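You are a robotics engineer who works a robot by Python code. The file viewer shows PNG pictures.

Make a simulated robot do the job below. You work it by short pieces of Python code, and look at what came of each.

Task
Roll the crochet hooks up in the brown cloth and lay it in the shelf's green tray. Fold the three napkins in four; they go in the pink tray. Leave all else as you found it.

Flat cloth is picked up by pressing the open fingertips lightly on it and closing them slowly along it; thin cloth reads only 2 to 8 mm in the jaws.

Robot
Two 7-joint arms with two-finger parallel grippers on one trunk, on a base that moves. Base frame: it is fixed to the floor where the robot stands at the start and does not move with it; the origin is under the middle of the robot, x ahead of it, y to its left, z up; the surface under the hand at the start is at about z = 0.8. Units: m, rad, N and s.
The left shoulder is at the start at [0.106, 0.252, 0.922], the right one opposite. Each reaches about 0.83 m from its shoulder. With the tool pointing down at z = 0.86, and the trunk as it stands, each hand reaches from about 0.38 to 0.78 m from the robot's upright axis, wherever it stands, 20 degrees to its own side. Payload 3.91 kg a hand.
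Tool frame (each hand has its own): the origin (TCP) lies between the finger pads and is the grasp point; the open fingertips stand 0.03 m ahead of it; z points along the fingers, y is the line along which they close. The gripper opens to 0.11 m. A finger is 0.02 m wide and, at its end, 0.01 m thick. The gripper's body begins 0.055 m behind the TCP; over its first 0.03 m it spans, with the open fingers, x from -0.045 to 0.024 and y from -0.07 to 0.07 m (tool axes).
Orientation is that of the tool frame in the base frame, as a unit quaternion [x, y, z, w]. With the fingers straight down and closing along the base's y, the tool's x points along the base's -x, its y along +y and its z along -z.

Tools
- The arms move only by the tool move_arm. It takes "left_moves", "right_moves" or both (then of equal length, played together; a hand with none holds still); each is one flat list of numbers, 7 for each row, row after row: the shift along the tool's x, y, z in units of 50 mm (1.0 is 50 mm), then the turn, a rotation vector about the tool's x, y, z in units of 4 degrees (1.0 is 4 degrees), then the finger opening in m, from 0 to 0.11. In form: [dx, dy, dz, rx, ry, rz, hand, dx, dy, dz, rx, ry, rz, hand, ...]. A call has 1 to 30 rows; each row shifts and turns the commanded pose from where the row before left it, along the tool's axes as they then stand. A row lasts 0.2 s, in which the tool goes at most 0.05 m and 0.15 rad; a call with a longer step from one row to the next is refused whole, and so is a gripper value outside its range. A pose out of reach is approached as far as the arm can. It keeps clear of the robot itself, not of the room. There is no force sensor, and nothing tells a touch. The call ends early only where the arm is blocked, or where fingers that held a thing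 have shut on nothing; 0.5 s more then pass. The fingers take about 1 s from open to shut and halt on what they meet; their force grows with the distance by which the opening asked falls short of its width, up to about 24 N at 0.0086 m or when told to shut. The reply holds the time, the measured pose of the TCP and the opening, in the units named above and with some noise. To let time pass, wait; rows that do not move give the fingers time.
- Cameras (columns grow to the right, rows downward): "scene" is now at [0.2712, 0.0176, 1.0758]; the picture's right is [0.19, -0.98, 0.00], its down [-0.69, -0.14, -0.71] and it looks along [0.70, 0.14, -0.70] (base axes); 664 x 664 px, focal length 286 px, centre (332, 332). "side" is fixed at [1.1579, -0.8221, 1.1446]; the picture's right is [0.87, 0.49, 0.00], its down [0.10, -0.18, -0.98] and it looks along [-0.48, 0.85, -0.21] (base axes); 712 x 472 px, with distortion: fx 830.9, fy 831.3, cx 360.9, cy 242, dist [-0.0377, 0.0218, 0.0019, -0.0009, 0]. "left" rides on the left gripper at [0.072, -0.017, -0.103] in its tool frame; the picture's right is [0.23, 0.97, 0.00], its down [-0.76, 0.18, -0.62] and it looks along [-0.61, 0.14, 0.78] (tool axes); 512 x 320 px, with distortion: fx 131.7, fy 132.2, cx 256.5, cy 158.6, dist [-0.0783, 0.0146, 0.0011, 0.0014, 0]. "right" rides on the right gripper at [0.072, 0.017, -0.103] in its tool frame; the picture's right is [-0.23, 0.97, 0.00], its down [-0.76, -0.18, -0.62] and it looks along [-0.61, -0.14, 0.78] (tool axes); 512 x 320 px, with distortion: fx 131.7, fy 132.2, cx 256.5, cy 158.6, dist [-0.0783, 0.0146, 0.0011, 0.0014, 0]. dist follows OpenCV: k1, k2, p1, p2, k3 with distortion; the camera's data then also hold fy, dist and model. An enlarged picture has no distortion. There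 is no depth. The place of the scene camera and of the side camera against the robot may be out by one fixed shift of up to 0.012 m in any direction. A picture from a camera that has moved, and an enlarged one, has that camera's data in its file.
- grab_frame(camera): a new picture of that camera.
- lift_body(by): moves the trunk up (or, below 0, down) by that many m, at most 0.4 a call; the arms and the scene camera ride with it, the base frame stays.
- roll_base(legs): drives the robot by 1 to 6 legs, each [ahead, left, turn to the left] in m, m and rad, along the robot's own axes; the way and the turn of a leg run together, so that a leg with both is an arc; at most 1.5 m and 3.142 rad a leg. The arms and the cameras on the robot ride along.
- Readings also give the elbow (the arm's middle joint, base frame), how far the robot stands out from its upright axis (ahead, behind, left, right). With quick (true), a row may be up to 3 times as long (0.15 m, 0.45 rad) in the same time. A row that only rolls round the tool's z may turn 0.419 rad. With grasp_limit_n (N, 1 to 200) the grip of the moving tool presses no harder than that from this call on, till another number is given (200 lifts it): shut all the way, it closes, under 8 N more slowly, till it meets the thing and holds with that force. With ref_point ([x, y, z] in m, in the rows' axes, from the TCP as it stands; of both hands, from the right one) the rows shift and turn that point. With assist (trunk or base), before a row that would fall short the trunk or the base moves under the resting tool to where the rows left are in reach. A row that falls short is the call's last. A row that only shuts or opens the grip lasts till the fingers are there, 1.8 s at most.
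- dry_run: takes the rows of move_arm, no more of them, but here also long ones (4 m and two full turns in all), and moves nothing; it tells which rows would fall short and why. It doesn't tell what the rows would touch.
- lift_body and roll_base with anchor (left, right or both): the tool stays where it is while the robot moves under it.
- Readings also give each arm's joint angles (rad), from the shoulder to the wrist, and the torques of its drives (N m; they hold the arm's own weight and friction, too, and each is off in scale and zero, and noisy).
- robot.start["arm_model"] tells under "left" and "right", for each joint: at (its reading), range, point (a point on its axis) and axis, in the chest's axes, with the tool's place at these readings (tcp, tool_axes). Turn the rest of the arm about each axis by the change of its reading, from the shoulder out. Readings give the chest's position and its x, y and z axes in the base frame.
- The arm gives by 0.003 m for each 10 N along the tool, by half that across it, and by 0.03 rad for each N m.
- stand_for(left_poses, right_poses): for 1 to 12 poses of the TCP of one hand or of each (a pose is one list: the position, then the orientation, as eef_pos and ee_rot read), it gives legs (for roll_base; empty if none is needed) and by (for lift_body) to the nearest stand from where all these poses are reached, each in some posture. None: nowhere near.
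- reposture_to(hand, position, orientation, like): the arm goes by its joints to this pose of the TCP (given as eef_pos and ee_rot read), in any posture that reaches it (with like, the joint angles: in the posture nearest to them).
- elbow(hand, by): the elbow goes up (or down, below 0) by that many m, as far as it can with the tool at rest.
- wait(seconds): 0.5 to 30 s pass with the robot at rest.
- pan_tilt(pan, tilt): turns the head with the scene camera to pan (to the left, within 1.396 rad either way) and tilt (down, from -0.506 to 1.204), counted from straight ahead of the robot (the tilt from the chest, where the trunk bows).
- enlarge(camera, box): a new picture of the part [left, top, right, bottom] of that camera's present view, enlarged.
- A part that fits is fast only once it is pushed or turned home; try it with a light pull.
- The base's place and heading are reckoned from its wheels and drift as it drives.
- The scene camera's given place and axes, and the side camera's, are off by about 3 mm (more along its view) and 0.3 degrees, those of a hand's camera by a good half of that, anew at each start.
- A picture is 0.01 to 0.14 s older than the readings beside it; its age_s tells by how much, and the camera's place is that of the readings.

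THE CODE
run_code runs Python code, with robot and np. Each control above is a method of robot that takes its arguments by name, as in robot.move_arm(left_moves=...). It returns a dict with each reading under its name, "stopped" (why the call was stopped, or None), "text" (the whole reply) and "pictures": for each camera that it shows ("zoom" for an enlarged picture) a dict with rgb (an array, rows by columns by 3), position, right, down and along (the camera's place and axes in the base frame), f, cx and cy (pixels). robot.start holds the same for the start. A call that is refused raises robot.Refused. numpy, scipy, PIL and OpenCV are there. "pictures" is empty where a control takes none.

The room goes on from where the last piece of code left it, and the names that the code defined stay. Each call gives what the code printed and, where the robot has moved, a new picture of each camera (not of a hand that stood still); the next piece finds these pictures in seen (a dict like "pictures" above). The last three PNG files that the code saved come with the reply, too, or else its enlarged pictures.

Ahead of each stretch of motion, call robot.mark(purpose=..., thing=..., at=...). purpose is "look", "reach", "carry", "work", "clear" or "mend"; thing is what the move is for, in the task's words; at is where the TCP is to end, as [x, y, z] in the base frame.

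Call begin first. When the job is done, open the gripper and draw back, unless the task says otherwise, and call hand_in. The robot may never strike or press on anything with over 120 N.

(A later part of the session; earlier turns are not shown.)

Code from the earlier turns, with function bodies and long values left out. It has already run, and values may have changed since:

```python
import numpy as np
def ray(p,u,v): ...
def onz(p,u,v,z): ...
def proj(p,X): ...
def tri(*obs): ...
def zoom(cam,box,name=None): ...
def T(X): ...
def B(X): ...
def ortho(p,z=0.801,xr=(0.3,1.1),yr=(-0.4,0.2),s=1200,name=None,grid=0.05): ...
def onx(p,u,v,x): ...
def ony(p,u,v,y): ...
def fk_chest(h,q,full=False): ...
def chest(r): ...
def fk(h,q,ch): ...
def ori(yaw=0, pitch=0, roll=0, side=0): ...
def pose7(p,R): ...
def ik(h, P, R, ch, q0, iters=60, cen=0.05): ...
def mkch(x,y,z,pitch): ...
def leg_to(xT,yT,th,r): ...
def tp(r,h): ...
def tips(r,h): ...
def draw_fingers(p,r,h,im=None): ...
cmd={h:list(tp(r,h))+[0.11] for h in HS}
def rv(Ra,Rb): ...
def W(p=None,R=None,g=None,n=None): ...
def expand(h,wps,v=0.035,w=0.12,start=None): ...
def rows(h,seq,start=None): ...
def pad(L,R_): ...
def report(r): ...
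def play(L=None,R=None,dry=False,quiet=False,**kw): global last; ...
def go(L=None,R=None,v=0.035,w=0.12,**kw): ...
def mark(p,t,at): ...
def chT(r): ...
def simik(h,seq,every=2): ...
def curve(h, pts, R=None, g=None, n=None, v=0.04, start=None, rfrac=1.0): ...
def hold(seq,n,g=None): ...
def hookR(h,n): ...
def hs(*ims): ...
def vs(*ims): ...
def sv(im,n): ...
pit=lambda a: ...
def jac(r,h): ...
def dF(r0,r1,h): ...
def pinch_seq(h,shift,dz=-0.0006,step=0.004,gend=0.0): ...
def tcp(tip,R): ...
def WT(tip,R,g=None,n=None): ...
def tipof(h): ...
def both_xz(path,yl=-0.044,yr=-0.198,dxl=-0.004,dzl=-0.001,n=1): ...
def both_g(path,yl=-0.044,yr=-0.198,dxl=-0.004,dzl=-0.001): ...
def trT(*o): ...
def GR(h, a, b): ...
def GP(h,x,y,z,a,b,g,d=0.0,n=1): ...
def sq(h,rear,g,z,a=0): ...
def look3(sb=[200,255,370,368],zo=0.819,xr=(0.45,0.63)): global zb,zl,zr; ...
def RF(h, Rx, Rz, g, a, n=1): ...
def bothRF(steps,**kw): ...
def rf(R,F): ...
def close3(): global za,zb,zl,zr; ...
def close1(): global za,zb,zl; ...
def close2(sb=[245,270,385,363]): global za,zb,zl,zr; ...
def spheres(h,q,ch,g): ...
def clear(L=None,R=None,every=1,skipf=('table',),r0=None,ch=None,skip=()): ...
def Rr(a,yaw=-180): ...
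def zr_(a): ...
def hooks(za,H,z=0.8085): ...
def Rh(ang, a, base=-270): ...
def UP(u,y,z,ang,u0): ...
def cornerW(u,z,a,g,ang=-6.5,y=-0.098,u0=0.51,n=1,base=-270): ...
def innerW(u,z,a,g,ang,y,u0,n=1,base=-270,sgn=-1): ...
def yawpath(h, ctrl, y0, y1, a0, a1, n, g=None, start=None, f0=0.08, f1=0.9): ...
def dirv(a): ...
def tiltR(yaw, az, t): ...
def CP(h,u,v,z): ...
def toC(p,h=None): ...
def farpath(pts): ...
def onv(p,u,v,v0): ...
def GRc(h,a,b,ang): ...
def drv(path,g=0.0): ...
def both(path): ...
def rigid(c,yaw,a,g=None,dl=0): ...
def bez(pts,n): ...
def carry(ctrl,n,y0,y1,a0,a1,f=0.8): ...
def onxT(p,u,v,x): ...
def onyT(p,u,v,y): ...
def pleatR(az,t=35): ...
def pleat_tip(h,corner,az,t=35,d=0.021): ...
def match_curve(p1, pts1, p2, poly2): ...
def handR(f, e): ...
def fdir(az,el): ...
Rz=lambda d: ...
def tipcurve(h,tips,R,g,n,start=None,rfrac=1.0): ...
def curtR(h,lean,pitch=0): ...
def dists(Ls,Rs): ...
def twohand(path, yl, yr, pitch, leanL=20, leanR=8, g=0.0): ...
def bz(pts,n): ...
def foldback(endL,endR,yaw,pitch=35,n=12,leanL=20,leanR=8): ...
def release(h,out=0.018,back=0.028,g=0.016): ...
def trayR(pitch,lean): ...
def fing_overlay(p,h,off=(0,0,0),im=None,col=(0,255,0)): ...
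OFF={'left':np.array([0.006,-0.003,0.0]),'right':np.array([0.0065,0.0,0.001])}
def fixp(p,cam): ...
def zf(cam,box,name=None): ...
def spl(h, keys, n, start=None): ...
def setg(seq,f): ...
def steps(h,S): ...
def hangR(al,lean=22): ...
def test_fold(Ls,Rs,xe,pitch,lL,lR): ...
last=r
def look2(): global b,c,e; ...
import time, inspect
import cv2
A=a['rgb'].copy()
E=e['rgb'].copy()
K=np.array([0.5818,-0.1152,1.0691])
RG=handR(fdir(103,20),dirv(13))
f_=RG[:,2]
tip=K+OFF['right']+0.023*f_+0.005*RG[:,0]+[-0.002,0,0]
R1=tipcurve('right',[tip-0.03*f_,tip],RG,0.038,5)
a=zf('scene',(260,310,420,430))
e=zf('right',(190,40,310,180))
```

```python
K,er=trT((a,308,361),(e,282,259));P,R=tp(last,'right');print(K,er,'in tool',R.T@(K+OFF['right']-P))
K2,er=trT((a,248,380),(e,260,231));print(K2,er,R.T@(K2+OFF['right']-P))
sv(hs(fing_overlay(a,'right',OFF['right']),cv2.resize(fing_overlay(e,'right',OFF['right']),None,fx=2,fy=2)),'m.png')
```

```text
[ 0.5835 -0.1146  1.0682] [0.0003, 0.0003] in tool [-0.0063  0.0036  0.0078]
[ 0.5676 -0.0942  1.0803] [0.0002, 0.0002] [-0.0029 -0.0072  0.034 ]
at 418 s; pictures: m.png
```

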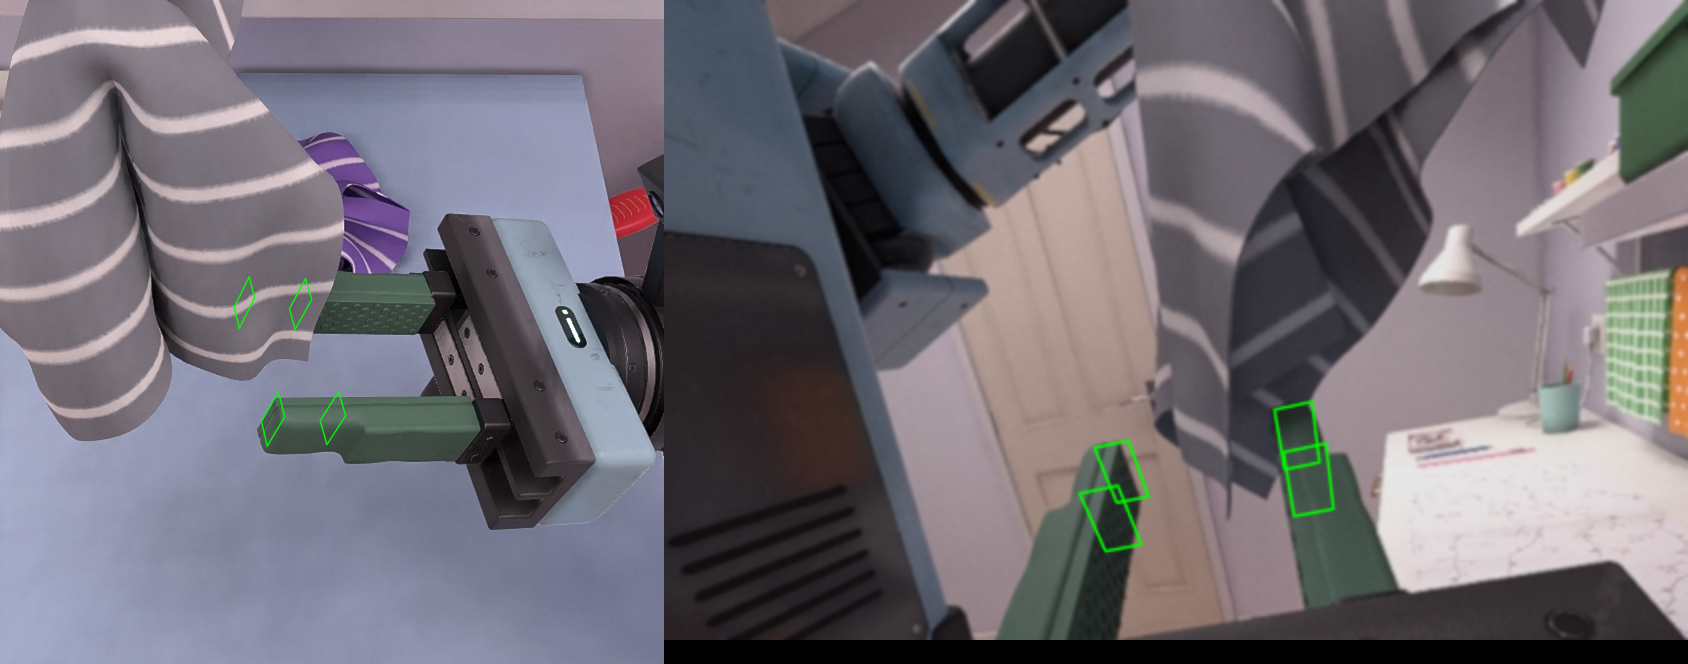

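```python
P,R,g=cmd['right']
play(None,[(P,R,0.0)])
a=zf('scene',(260,310,420,430));e=zf('right',(190,40,310,180))
sv(hs(a['rgb'],cv2.resize(e['rgb'],None,fx=2,fy=2)),'m.png')
```

```text
l P [ 0.6245 -0.0568  1.2669] err [-0.4  1.9  0.9] rot0.4 g 0.009 q [ 1.99  0.31 -1.48  1.42 -0.78  1.92 -1.76] elb [0.57 0.21 1.36]
r P [ 0.5887 -0.1246  1.0724] err [ 0.5 -1.3 -0. ] rot0.5 g 0.0017 q [ 0.95  0.69 -1.38  1.77  0.02  0.88 -2.14] elb [ 0.47 -0.55  1.08]
at 420 s; pictures: scene, right, side, m.png
```

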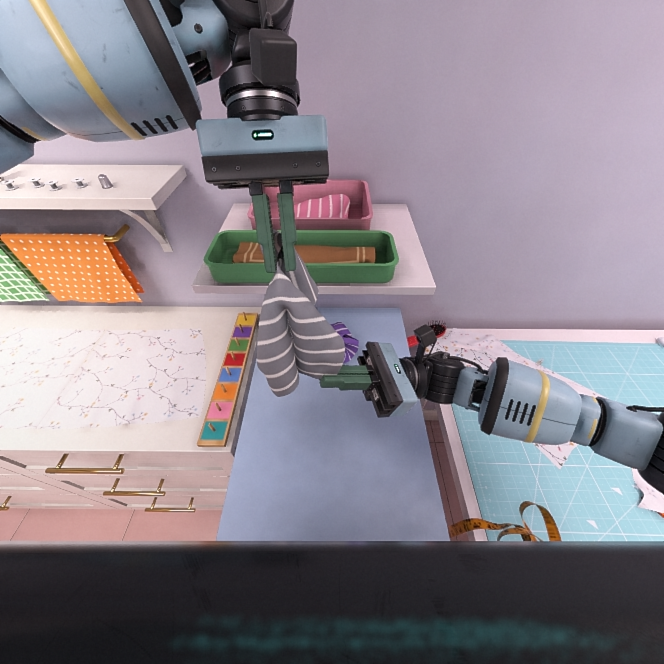

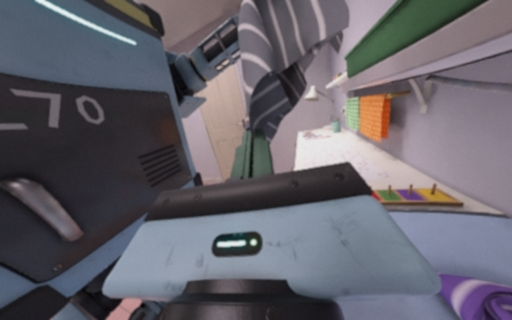

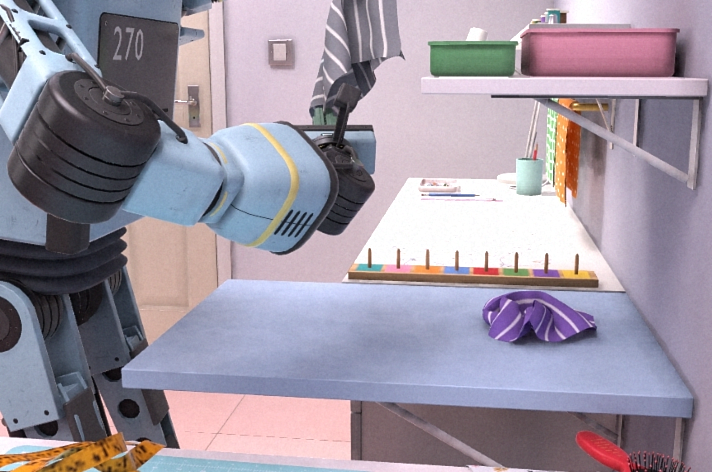

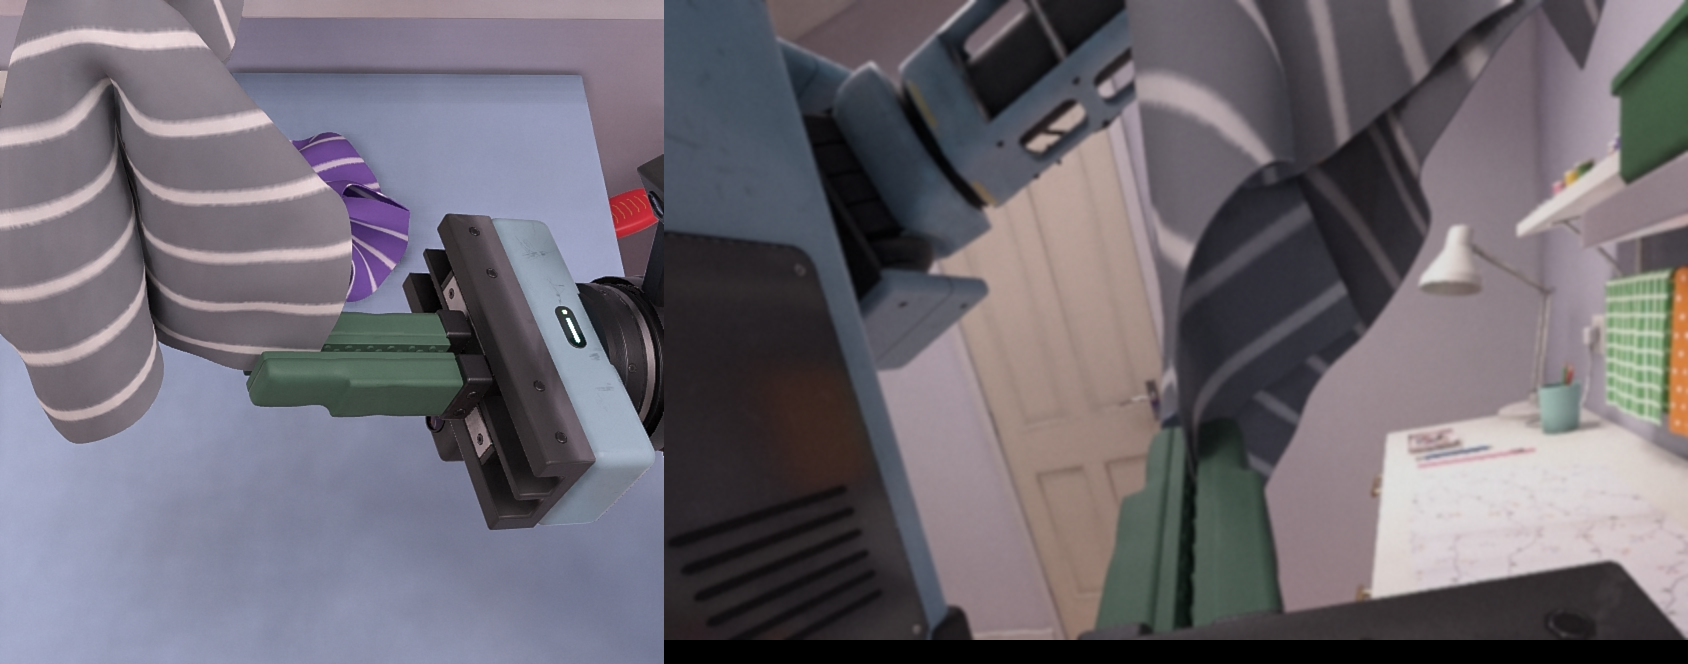

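```python
import linecache
ks=[k for k in linecache.cache if not k.startswith('/')]
print(len(ks),ks[-5:])
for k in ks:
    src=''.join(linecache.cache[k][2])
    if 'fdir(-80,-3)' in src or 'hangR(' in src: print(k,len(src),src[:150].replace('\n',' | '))
```

```text
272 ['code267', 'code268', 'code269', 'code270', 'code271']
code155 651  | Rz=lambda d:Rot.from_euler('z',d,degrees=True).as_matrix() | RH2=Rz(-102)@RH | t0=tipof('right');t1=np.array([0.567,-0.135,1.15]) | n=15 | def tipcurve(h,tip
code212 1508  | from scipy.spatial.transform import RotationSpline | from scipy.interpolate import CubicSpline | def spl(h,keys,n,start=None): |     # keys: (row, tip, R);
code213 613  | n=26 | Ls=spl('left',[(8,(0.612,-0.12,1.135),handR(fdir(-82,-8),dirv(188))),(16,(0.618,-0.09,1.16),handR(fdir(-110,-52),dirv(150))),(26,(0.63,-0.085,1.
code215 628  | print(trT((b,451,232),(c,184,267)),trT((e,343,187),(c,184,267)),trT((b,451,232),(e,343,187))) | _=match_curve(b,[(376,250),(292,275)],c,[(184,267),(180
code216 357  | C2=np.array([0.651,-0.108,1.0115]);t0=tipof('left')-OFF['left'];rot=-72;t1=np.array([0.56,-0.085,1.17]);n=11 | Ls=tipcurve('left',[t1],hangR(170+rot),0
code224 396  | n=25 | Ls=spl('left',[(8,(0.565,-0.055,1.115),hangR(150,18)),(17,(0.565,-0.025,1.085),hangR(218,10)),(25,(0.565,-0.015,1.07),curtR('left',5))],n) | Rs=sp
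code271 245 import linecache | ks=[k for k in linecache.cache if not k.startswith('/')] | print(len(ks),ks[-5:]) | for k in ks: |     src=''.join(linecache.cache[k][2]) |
at 420 s; pictures: none, as the robot has not moved
```

```python
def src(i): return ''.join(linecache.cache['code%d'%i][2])
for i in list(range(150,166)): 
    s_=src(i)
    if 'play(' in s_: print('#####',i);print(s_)
```

```text
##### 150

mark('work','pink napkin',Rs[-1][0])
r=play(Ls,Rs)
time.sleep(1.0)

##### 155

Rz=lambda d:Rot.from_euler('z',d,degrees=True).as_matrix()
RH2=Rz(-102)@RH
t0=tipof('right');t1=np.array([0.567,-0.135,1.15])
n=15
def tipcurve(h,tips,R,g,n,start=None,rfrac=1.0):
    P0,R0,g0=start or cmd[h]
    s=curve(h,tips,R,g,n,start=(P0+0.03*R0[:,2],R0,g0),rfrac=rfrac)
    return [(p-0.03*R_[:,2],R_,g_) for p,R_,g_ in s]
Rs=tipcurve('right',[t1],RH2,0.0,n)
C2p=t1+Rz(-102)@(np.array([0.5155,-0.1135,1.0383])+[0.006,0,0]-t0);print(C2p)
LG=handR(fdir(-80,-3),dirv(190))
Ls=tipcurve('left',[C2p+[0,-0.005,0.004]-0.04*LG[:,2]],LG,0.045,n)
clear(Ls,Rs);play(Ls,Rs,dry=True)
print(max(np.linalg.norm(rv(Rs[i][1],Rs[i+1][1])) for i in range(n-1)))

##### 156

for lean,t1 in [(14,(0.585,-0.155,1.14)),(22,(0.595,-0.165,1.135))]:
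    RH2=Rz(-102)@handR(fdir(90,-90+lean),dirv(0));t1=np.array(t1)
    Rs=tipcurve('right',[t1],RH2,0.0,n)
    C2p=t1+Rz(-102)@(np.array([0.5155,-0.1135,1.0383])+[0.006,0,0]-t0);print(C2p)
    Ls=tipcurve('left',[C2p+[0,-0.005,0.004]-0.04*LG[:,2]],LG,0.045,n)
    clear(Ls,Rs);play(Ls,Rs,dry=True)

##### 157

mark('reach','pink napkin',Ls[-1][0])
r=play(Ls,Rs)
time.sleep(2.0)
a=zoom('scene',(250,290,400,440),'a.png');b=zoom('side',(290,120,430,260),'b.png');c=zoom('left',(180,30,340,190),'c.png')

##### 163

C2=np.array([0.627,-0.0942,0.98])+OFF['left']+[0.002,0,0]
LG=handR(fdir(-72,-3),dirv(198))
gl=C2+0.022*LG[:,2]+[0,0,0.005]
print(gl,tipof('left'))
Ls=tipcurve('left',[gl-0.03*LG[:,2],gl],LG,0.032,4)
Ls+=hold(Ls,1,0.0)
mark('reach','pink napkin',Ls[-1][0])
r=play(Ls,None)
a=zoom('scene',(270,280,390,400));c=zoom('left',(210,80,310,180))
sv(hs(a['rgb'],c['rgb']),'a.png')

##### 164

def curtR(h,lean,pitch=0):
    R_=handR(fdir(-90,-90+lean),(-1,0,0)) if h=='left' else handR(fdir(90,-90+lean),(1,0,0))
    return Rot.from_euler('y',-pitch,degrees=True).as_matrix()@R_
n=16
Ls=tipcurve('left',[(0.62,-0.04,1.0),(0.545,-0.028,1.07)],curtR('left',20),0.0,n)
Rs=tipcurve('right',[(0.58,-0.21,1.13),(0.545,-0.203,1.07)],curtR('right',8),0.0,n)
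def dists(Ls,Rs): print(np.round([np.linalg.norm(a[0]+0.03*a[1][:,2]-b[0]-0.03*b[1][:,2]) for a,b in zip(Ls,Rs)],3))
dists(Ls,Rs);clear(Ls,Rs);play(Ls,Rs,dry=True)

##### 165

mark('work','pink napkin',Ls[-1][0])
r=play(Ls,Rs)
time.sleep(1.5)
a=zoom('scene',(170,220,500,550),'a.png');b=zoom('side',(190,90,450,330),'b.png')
at 420 s; pictures: none, as the robot has not moved
```

```python
n=24
LG=handR(fdir(-80,-3),dirv(190))
RH2=hangR(0,22)
Rs=tipcurve('right',[(0.585,-0.15,1.11),(0.595,-0.17,1.15)],RH2,0.0,20)
Rs+=hold(Rs,n-20)
Ls=spl('left',[(8,(0.60,-0.025,1.175),handR(fdir(-125,-52),dirv(135))),(16,(0.602,-0.03,1.07),handR(fdir(-92,-25),dirv(172))),(24,(0.60,-0.02,1.0),LG)],n)
Ls=setg(Ls,lambda i:0.0 if i<13 else 0.04)
steps('left',Ls);steps('right',Rs);dists(Ls,Rs);print(clear(Ls,Rs));play(Ls,Rs,dry=True)
```

```text
left max step 0.015 rot 0.107
right max step 0.007 rot 0.133
[0.159 0.154 0.149 0.144 0.139 0.134 0.131 0.127 0.125 0.123 0.122 0.123 0.126 0.132 0.139 0.148 0.158 0.169 0.179 0.19  0.196 0.203 0.208 0.212]
right row 9 unreach 0.018
right row 10 unreach 0.030
right row 11 unreach 0.034
right row 12 unreach 0.030
right row 13 unreach 0.019
right row 14 unreach 0.005
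{('left', 'shelf'): (np.float64(0.027), 13, 'body'), ('left', 'green'): (np.float64(0.027), 12, 'body')} jointmargin {'left': np.float64(0.22), 'right': np.float64(0.0)}
{'left': array([ 0.5491,  1.0232, -1.0045,  2.0043, -0.4413,  0.533 , -1.8684]), 'right': array([ 2.1884,  0.4215, -1.7007,  2.2477,  1.5991, -1.4428, -1.3202])}
24 rows: right hand would fall short: row 10, 11, 12, 13, 14, 15, 16, 17, 18, 19, 20 (row 10: joint 4 at its end (1 is at the shoulder); short by 0.007 m and 0.122 rad; another posture of the arm reaches the last pose; with assist the robot looks for a place from which the rows are in reach)
at 420 s; pictures: scene, side
```

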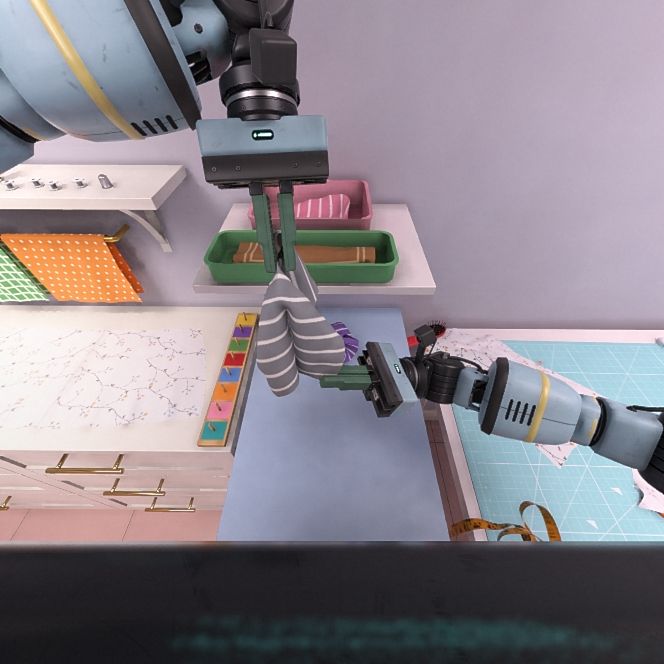

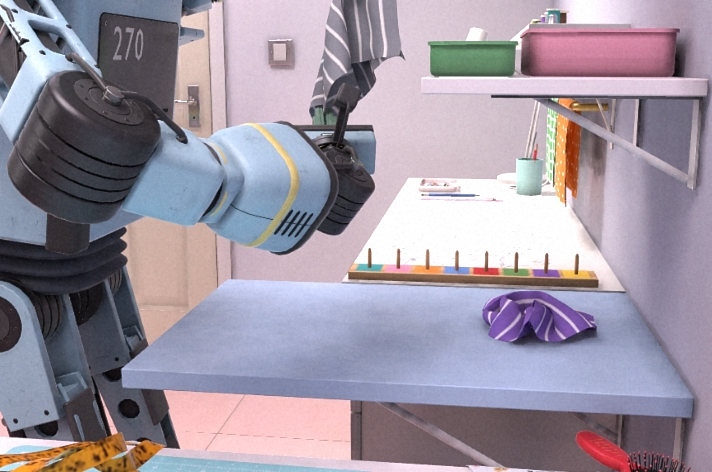

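```python
n=25
Rs=spl('right',[(9,(0.595,-0.125,1.125),handR(fdir(92,-38),dirv(0))),(17,(0.60,-0.15,1.147),hangR(55,18)),(25,(0.605,-0.165,1.15),hangR(0,18))],n)
Ls=spl('left',[(8,(0.595,-0.01,1.175),handR(fdir(-122,-50),dirv(138))),(16,(0.595,-0.015,1.07),handR(fdir(-90,-22),dirv(175))),(25,(0.60,-0.015,1.0),LG)],n)
Ls=setg(Ls,lambda i:0.0 if i<13 else 0.04)
steps('left',Ls);steps('right',Rs);dists(Ls,Rs);print(clear(Ls,Rs));play(Ls,Rs,dry=True)
```

```text
left max step 0.015 rot 0.109
right max step 0.009 rot 0.124
[0.158 0.151 0.144 0.137 0.132 0.128 0.125 0.124 0.124 0.124 0.126 0.129 0.133 0.139 0.145 0.153 0.16  0.168 0.176 0.184 0.191 0.198 0.203 0.208
 0.212]
{('left', 'shelf'): (np.float64(0.037), 13, 'body'), ('left', 'green'): (np.float64(0.036), 11, 'body'), ('right', 'shelf'): (np.float64(0.032), 3, 'body')} jointmargin {'left': np.float64(0.22), 'right': np.float64(0.3)}
{'left': array([ 0.5522,  1.0368, -1.009 ,  2.0013, -0.4167,  0.5432, -1.8889]), 'right': array([ 2.1801,  0.4137, -1.7103,  2.1624, -1.4759,  1.4264,  1.7345])}
25 rows: every row is in reach
at 420 s; pictures: scene, side
```

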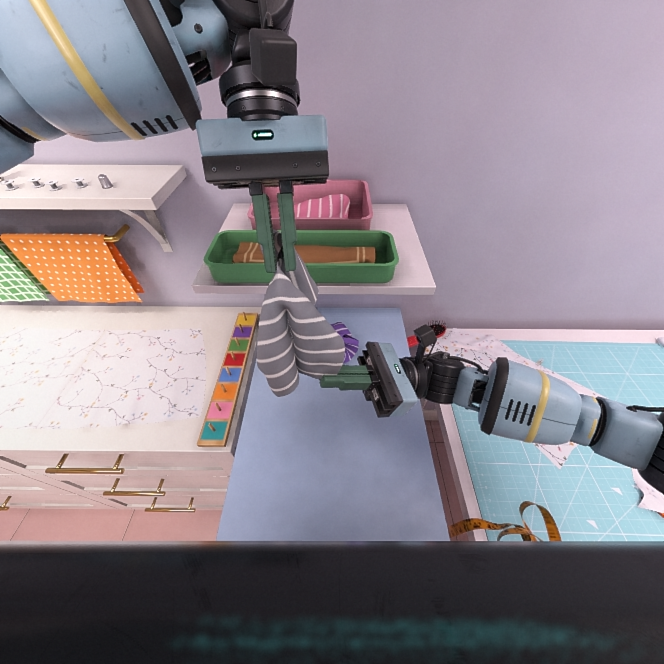

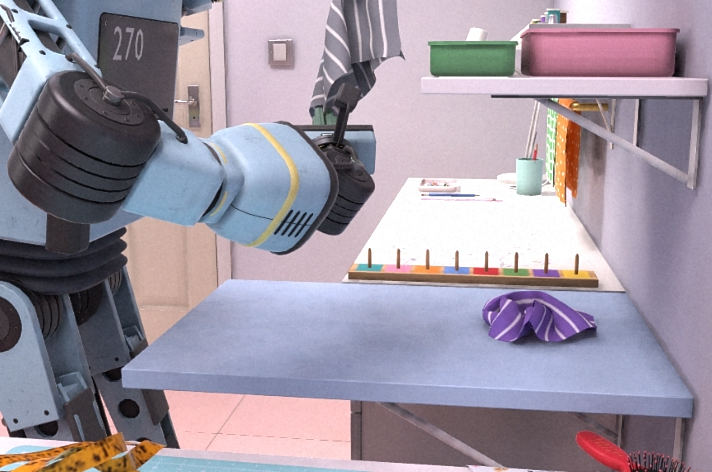

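```python
Ls=setg(Ls,lambda i:0.0 if i<11 else 0.04)
mark('work','grey napkin',Rs[-1][0])
r=play(Ls,Rs)
time.sleep(2.5)
a=zf('scene',(250,270,430,450),'a.png');b=zf('side',(230,40,470,300),'b.png');c=zf('left',(170,20,350,180),'c.png')
```

```text
l P [0.5943 0.0156 1.0021] err [-0.5  1.1  0.5] rot0.4 g 0.0403 q [ 0.71  1.08 -1.21  2.   -0.2   0.52 -2.08] elb [0.37 0.42 1.12]
r P [ 0.5964 -0.1662  1.1783] err [ 0.7 -1.2 -0.2] rot0.5 g 0.0017 q [ 2.3   0.4  -1.83  2.16 -1.42  1.31  1.71] elb [ 0.53 -0.47  1.44]
at 430 s; pictures: scene, right, left, side, a.png, b.png, c.png
```

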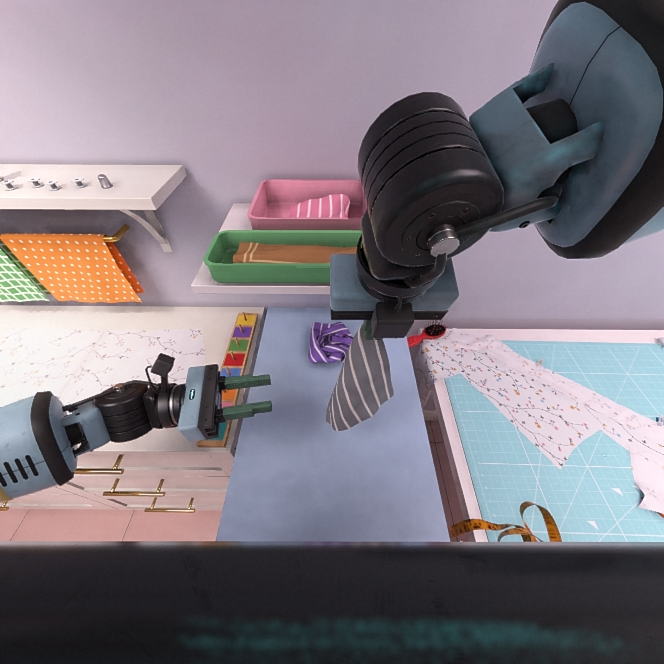

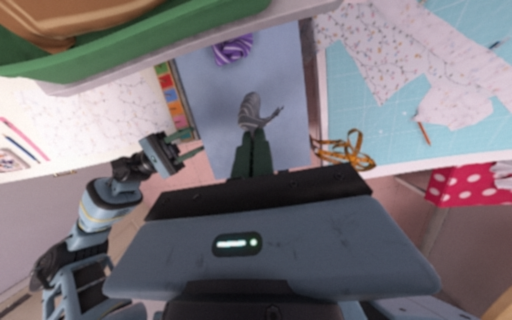

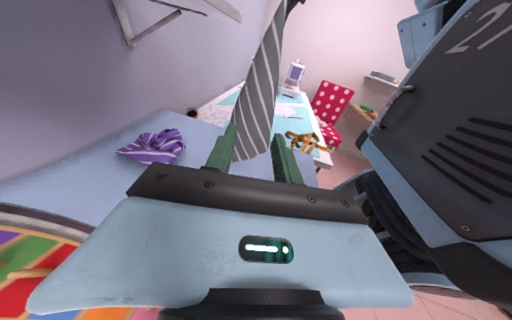

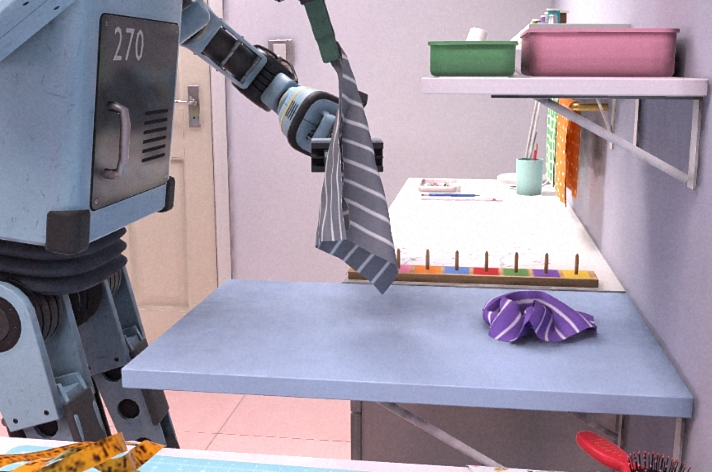

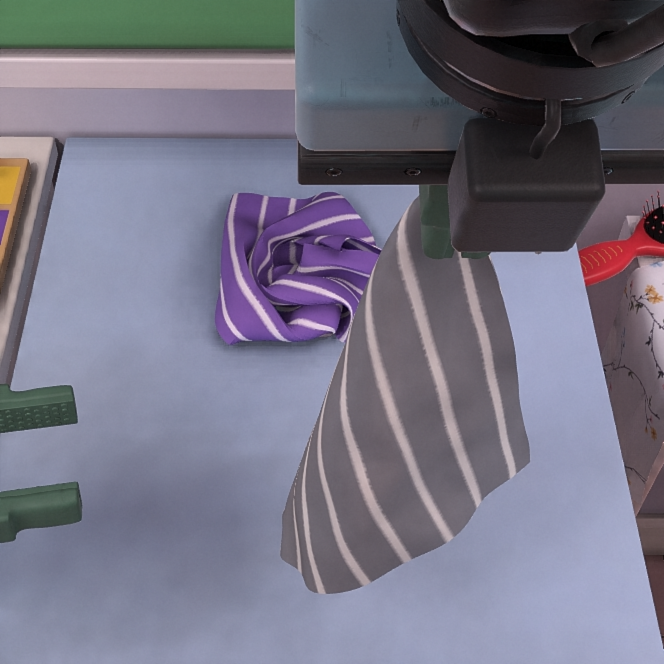

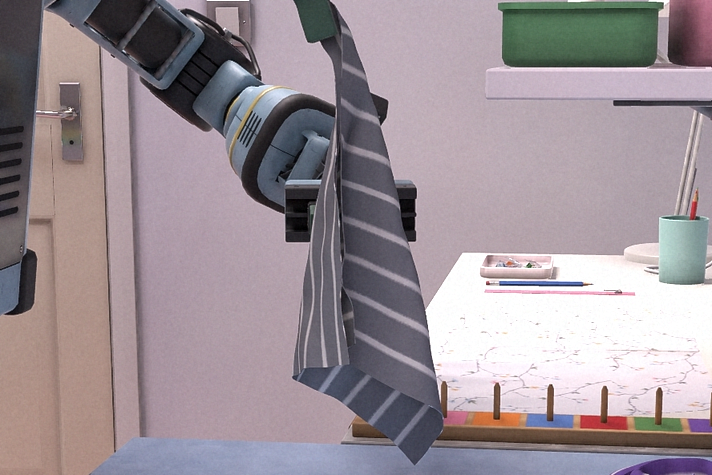

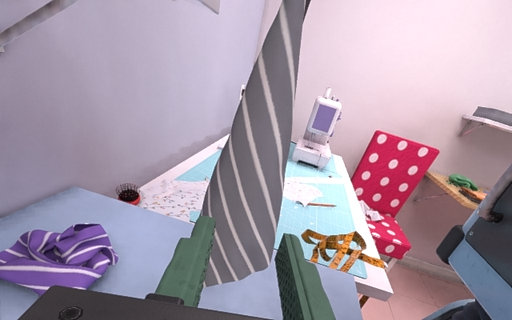

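```python
e=zf('right',(215,70,305,150));b=zf('side',(290,130,430,300))
sv(cv2.resize(e['rgb'],None,fx=2,fy=2,interpolation=cv2.INTER_CUBIC),'e.png')
bb=b['rgb'].astype(float);bb=np.clip((bb-40)*1.6,0,255).astype(np.uint8)
sv(cv2.resize(bb,None,fx=2,fy=2,interpolation=cv2.INTER_CUBIC),'b.png');print(b['rgb'].shape,e['rgb'].shape)
```

```text
(475, 712, 3) (320, 512, 3)
at 430 s; pictures: e.png, b.png
```

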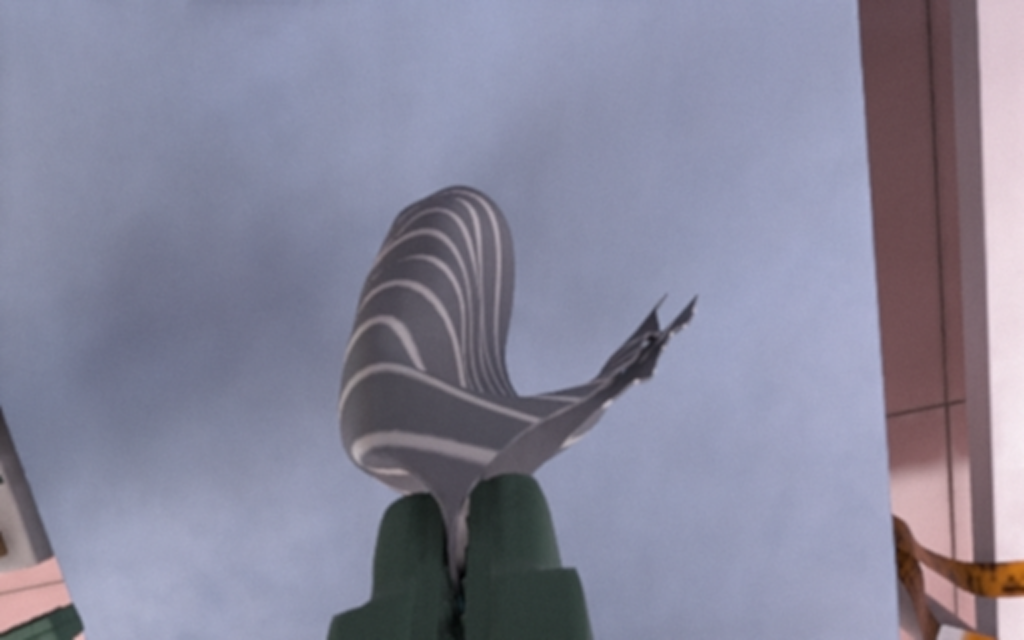

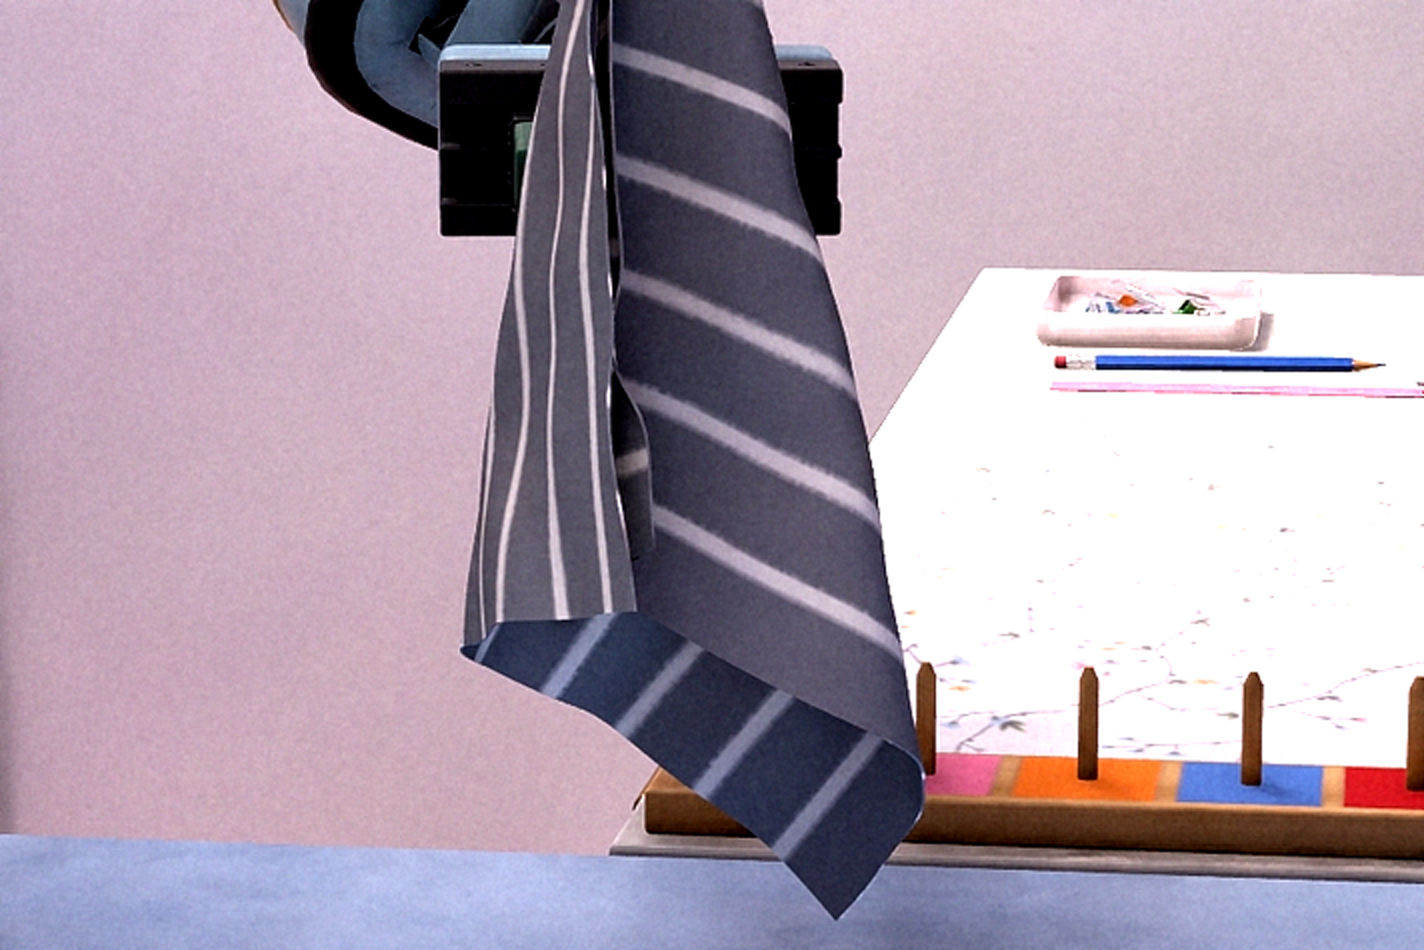

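```python
print('C4',trT((a,529,462),(b,318,305)),trT((e,348.5,147.5),(b,318,305)),trT((a,529,462),(e,348.5,147.5)),trT((a,529,462),(e,333,146.5)))
print('C2',trT((e,333,146.5),(b,327,274)),trT((e,348.5,147.5),(b,327,274)))
print('C3',trT((a,281,555),(b,418,459)))
print('hem',trT((a,325,593),(b,232,326)))
print(tipof('right')-OFF['right'])
b2=zf('side',(325,150,375,260));bb=np.clip((b2['rgb'].astype(float)-40)*2.0,0,255).astype(np.uint8);sv(cv2.resize(bb,None,fx=2,fy=2,interpolation=cv2.INTER_CUBIC),'b.png')
```

```text
C4 (array([ 0.6254, -0.2284,  0.9409]), [0.0011, 0.0011]) (array([ 0.6259, -0.2287,  0.9415]), [0.0005, 0.0005]) (array([ 0.6254, -0.2291,  0.9387]), [0.0, 0.0]) (array([ 0.6269, -0.2243,  0.9376]), [0.005, 0.005])
C2 (array([ 0.6284, -0.2178,  0.953 ]), [0.0003, 0.0003]) (array([ 0.6278, -0.2267,  0.9548]), [0.0023, 0.0023])
C3 (array([ 0.6406, -0.0948,  0.8295]), [0.0163, 0.0163])
hem (array([ 0.5682, -0.1228,  0.9076]), [0.0001, 0.0001])
[ 0.5985 -0.165   1.149 ]
at 430 s; pictures: b.png
```

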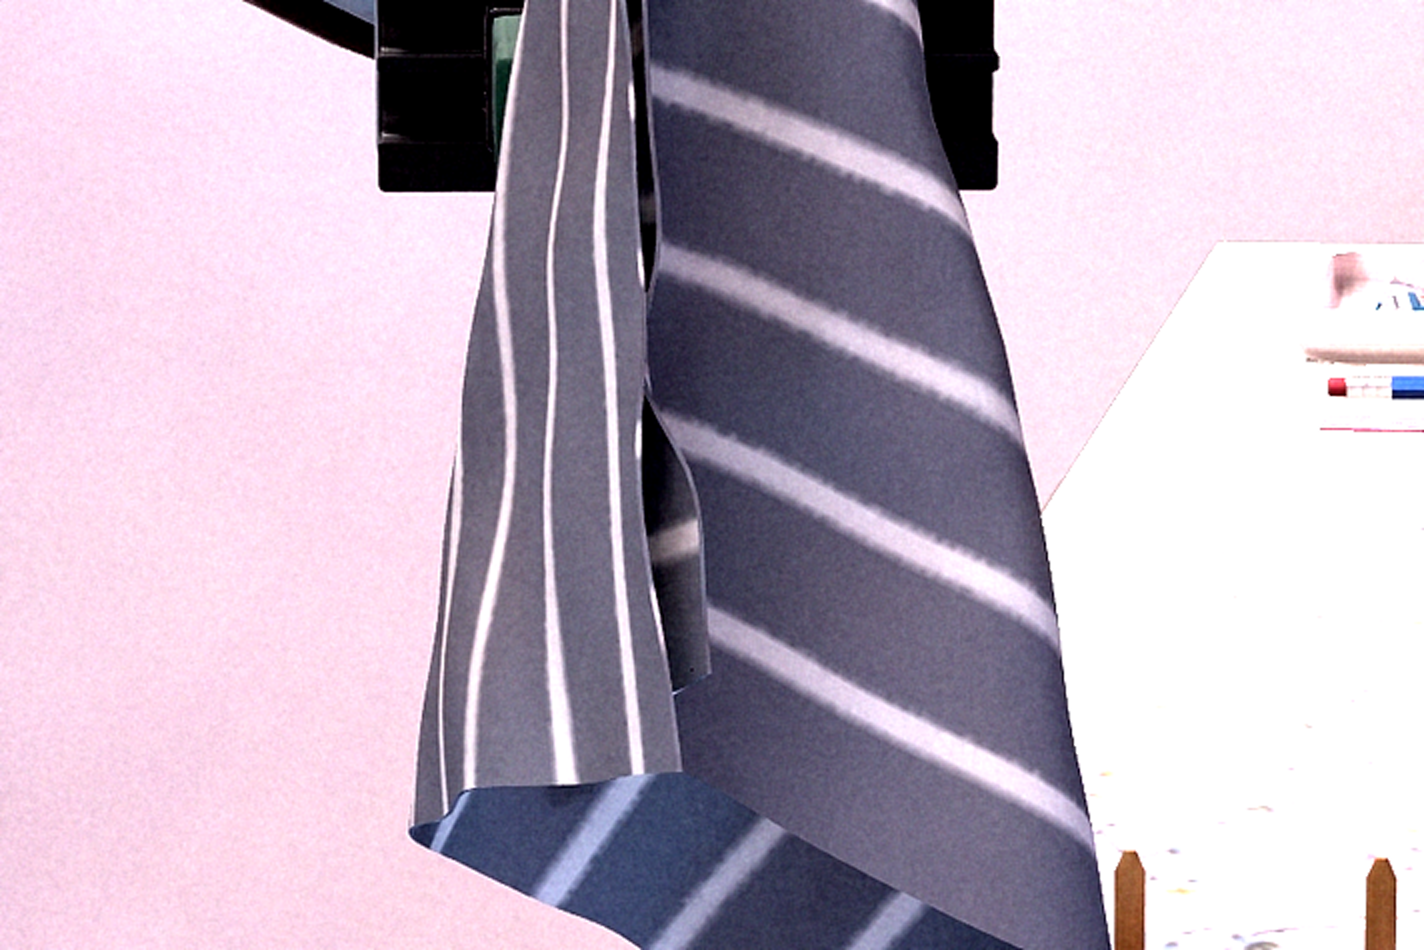

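```python
t0=tipof('right')-OFF['right']
C2=np.array([0.6284,-0.2178,0.953]);C4=np.array([0.6256,-0.2287,0.9405])
for al,lean,t1 in [(135,12,(0.585,-0.155,1.185)),(145,12,(0.585,-0.155,1.185)),(140,18,(0.585,-0.155,1.185))]:
    t1=np.array(t1);n=20
    Rs=spl('right',[(10,(0.60,-0.16,1.168),hangR(al/2,15)),(20,t1,hangR(al,lean))],n)
    Kp=t1-OFF['right']+Rz(al)@(C2-t0);print(al,Kp)
    LG=handR(fdir(al-55-180,-3),dirv(al-55+90))
    Ls=tipcurve('left',[Kp+OFF['left']-0.045*LG[:,2]],LG,0.034,n)
    steps('right',Rs);print(clear(Ls,Rs));play(Ls,Rs,dry=True)
```

```text
135 [ 0.5947 -0.0965  0.988 ]
right max step 0.002 rot 0.118
{} jointmargin {'left': np.float64(0.52), 'right': np.float64(0.33)}
{'left': array([ 0.7295,  0.7867, -1.0397,  1.7111, -0.6288,  0.9611, -1.6933]), 'right': array([ 2.0837,  0.4706, -1.586 ,  1.9011, -1.0237,  1.4829, -0.9207])}
20 rows: every row is in reach
145 [ 0.5843 -0.0946  0.988 ]
right max step 0.002 rot 0.127
{} jointmargin {'left': np.float64(0.51), 'right': np.float64(0.33)}
{'left': array([ 0.5774,  0.8809, -0.9782,  1.9062, -0.6499,  0.7145, -1.6994]), 'right': array([ 2.0937,  0.449 , -1.6034,  1.8724, -0.9985,  1.5046, -1.1073])}
20 rows: every row is in reach
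140 [ 0.5895 -0.0953  0.988 ]
right max step 0.002 rot 0.122
{} jointmargin {'left': np.float64(0.51), 'right': np.float64(0.33)}
{'left': array([ 0.6556,  0.8377, -1.0091,  1.8115, -0.638 ,  0.8385, -1.6942]), 'right': array([ 2.0326,  0.4908, -1.5636,  1.8577, -0.9631,  1.4896, -1.0601])}
20 rows: every row is in reach
at 430 s; pictures: scene, side
```

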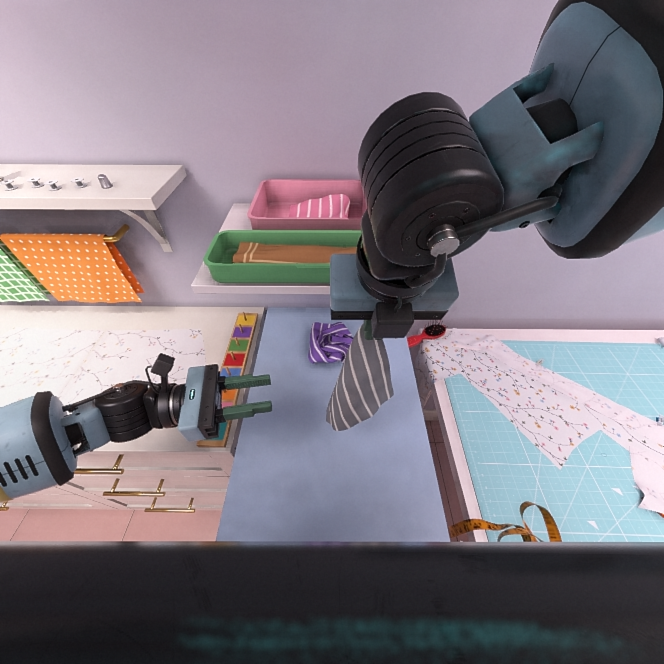

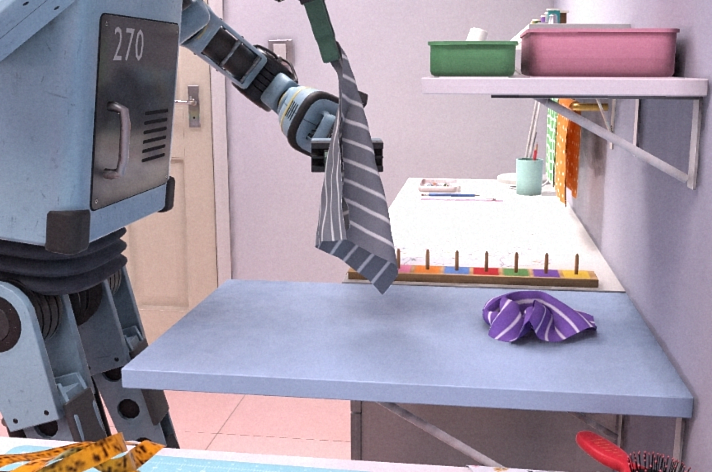

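```python
al,lean,t1=145,18,np.array((0.585,-0.155,1.185));n=20
Rs=spl('right',[(10,(0.60,-0.16,1.168),hangR(al/2,18)),(20,t1,hangR(al,lean))],n)
Kp=t1-OFF['right']+Rz(al)@(C2-t0)
LG=handR(fdir(-90,-3),dirv(180))
Ls=tipcurve('left',[Kp+OFF['left']-0.048*LG[:,2]+[-0.008,0,-0.005]],LG,0.034,n)
clear(Ls,Rs)
mark('reach','grey napkin',Ls[-1][0])
r=play(Ls,Rs)
time.sleep(2.5)
a=zf('scene',(270,330,400,460),'a.png');e=zf('right',(215,70,305,150));c=zf('left',(205,70,315,170));b=zf('side',(250,110,420,290),'b.png')
sv(vs(cv2.resize(c['rgb'],None,fx=2,fy=2,interpolation=cv2.INTER_CUBIC),cv2.resize(e['rgb'],None,fx=2,fy=2,interpolation=cv2.INTER_CUBIC)),'c.png')
```

```text
{} jointmargin {'left': np.float64(0.51), 'right': np.float64(0.32)}
l P [ 0.5825 -0.0191  0.9882] err [0.2 0.6 1.1] rot0.4 g 0.0342 q [ 0.81  0.97 -1.32  1.92 -0.31  0.62 -1.99] elb [0.4 0.4 1.1]
r P [ 0.5936 -0.1619  1.2134] err [ 1.  -1.6 -0.1] rot0.7 g 0.0017 q [ 1.93  0.47 -1.44  1.83 -1.02  1.6  -1.11] elb [ 0.56 -0.49  1.33]
at 437 s; pictures: scene, right, left, side, a.png, b.png, c.png
```

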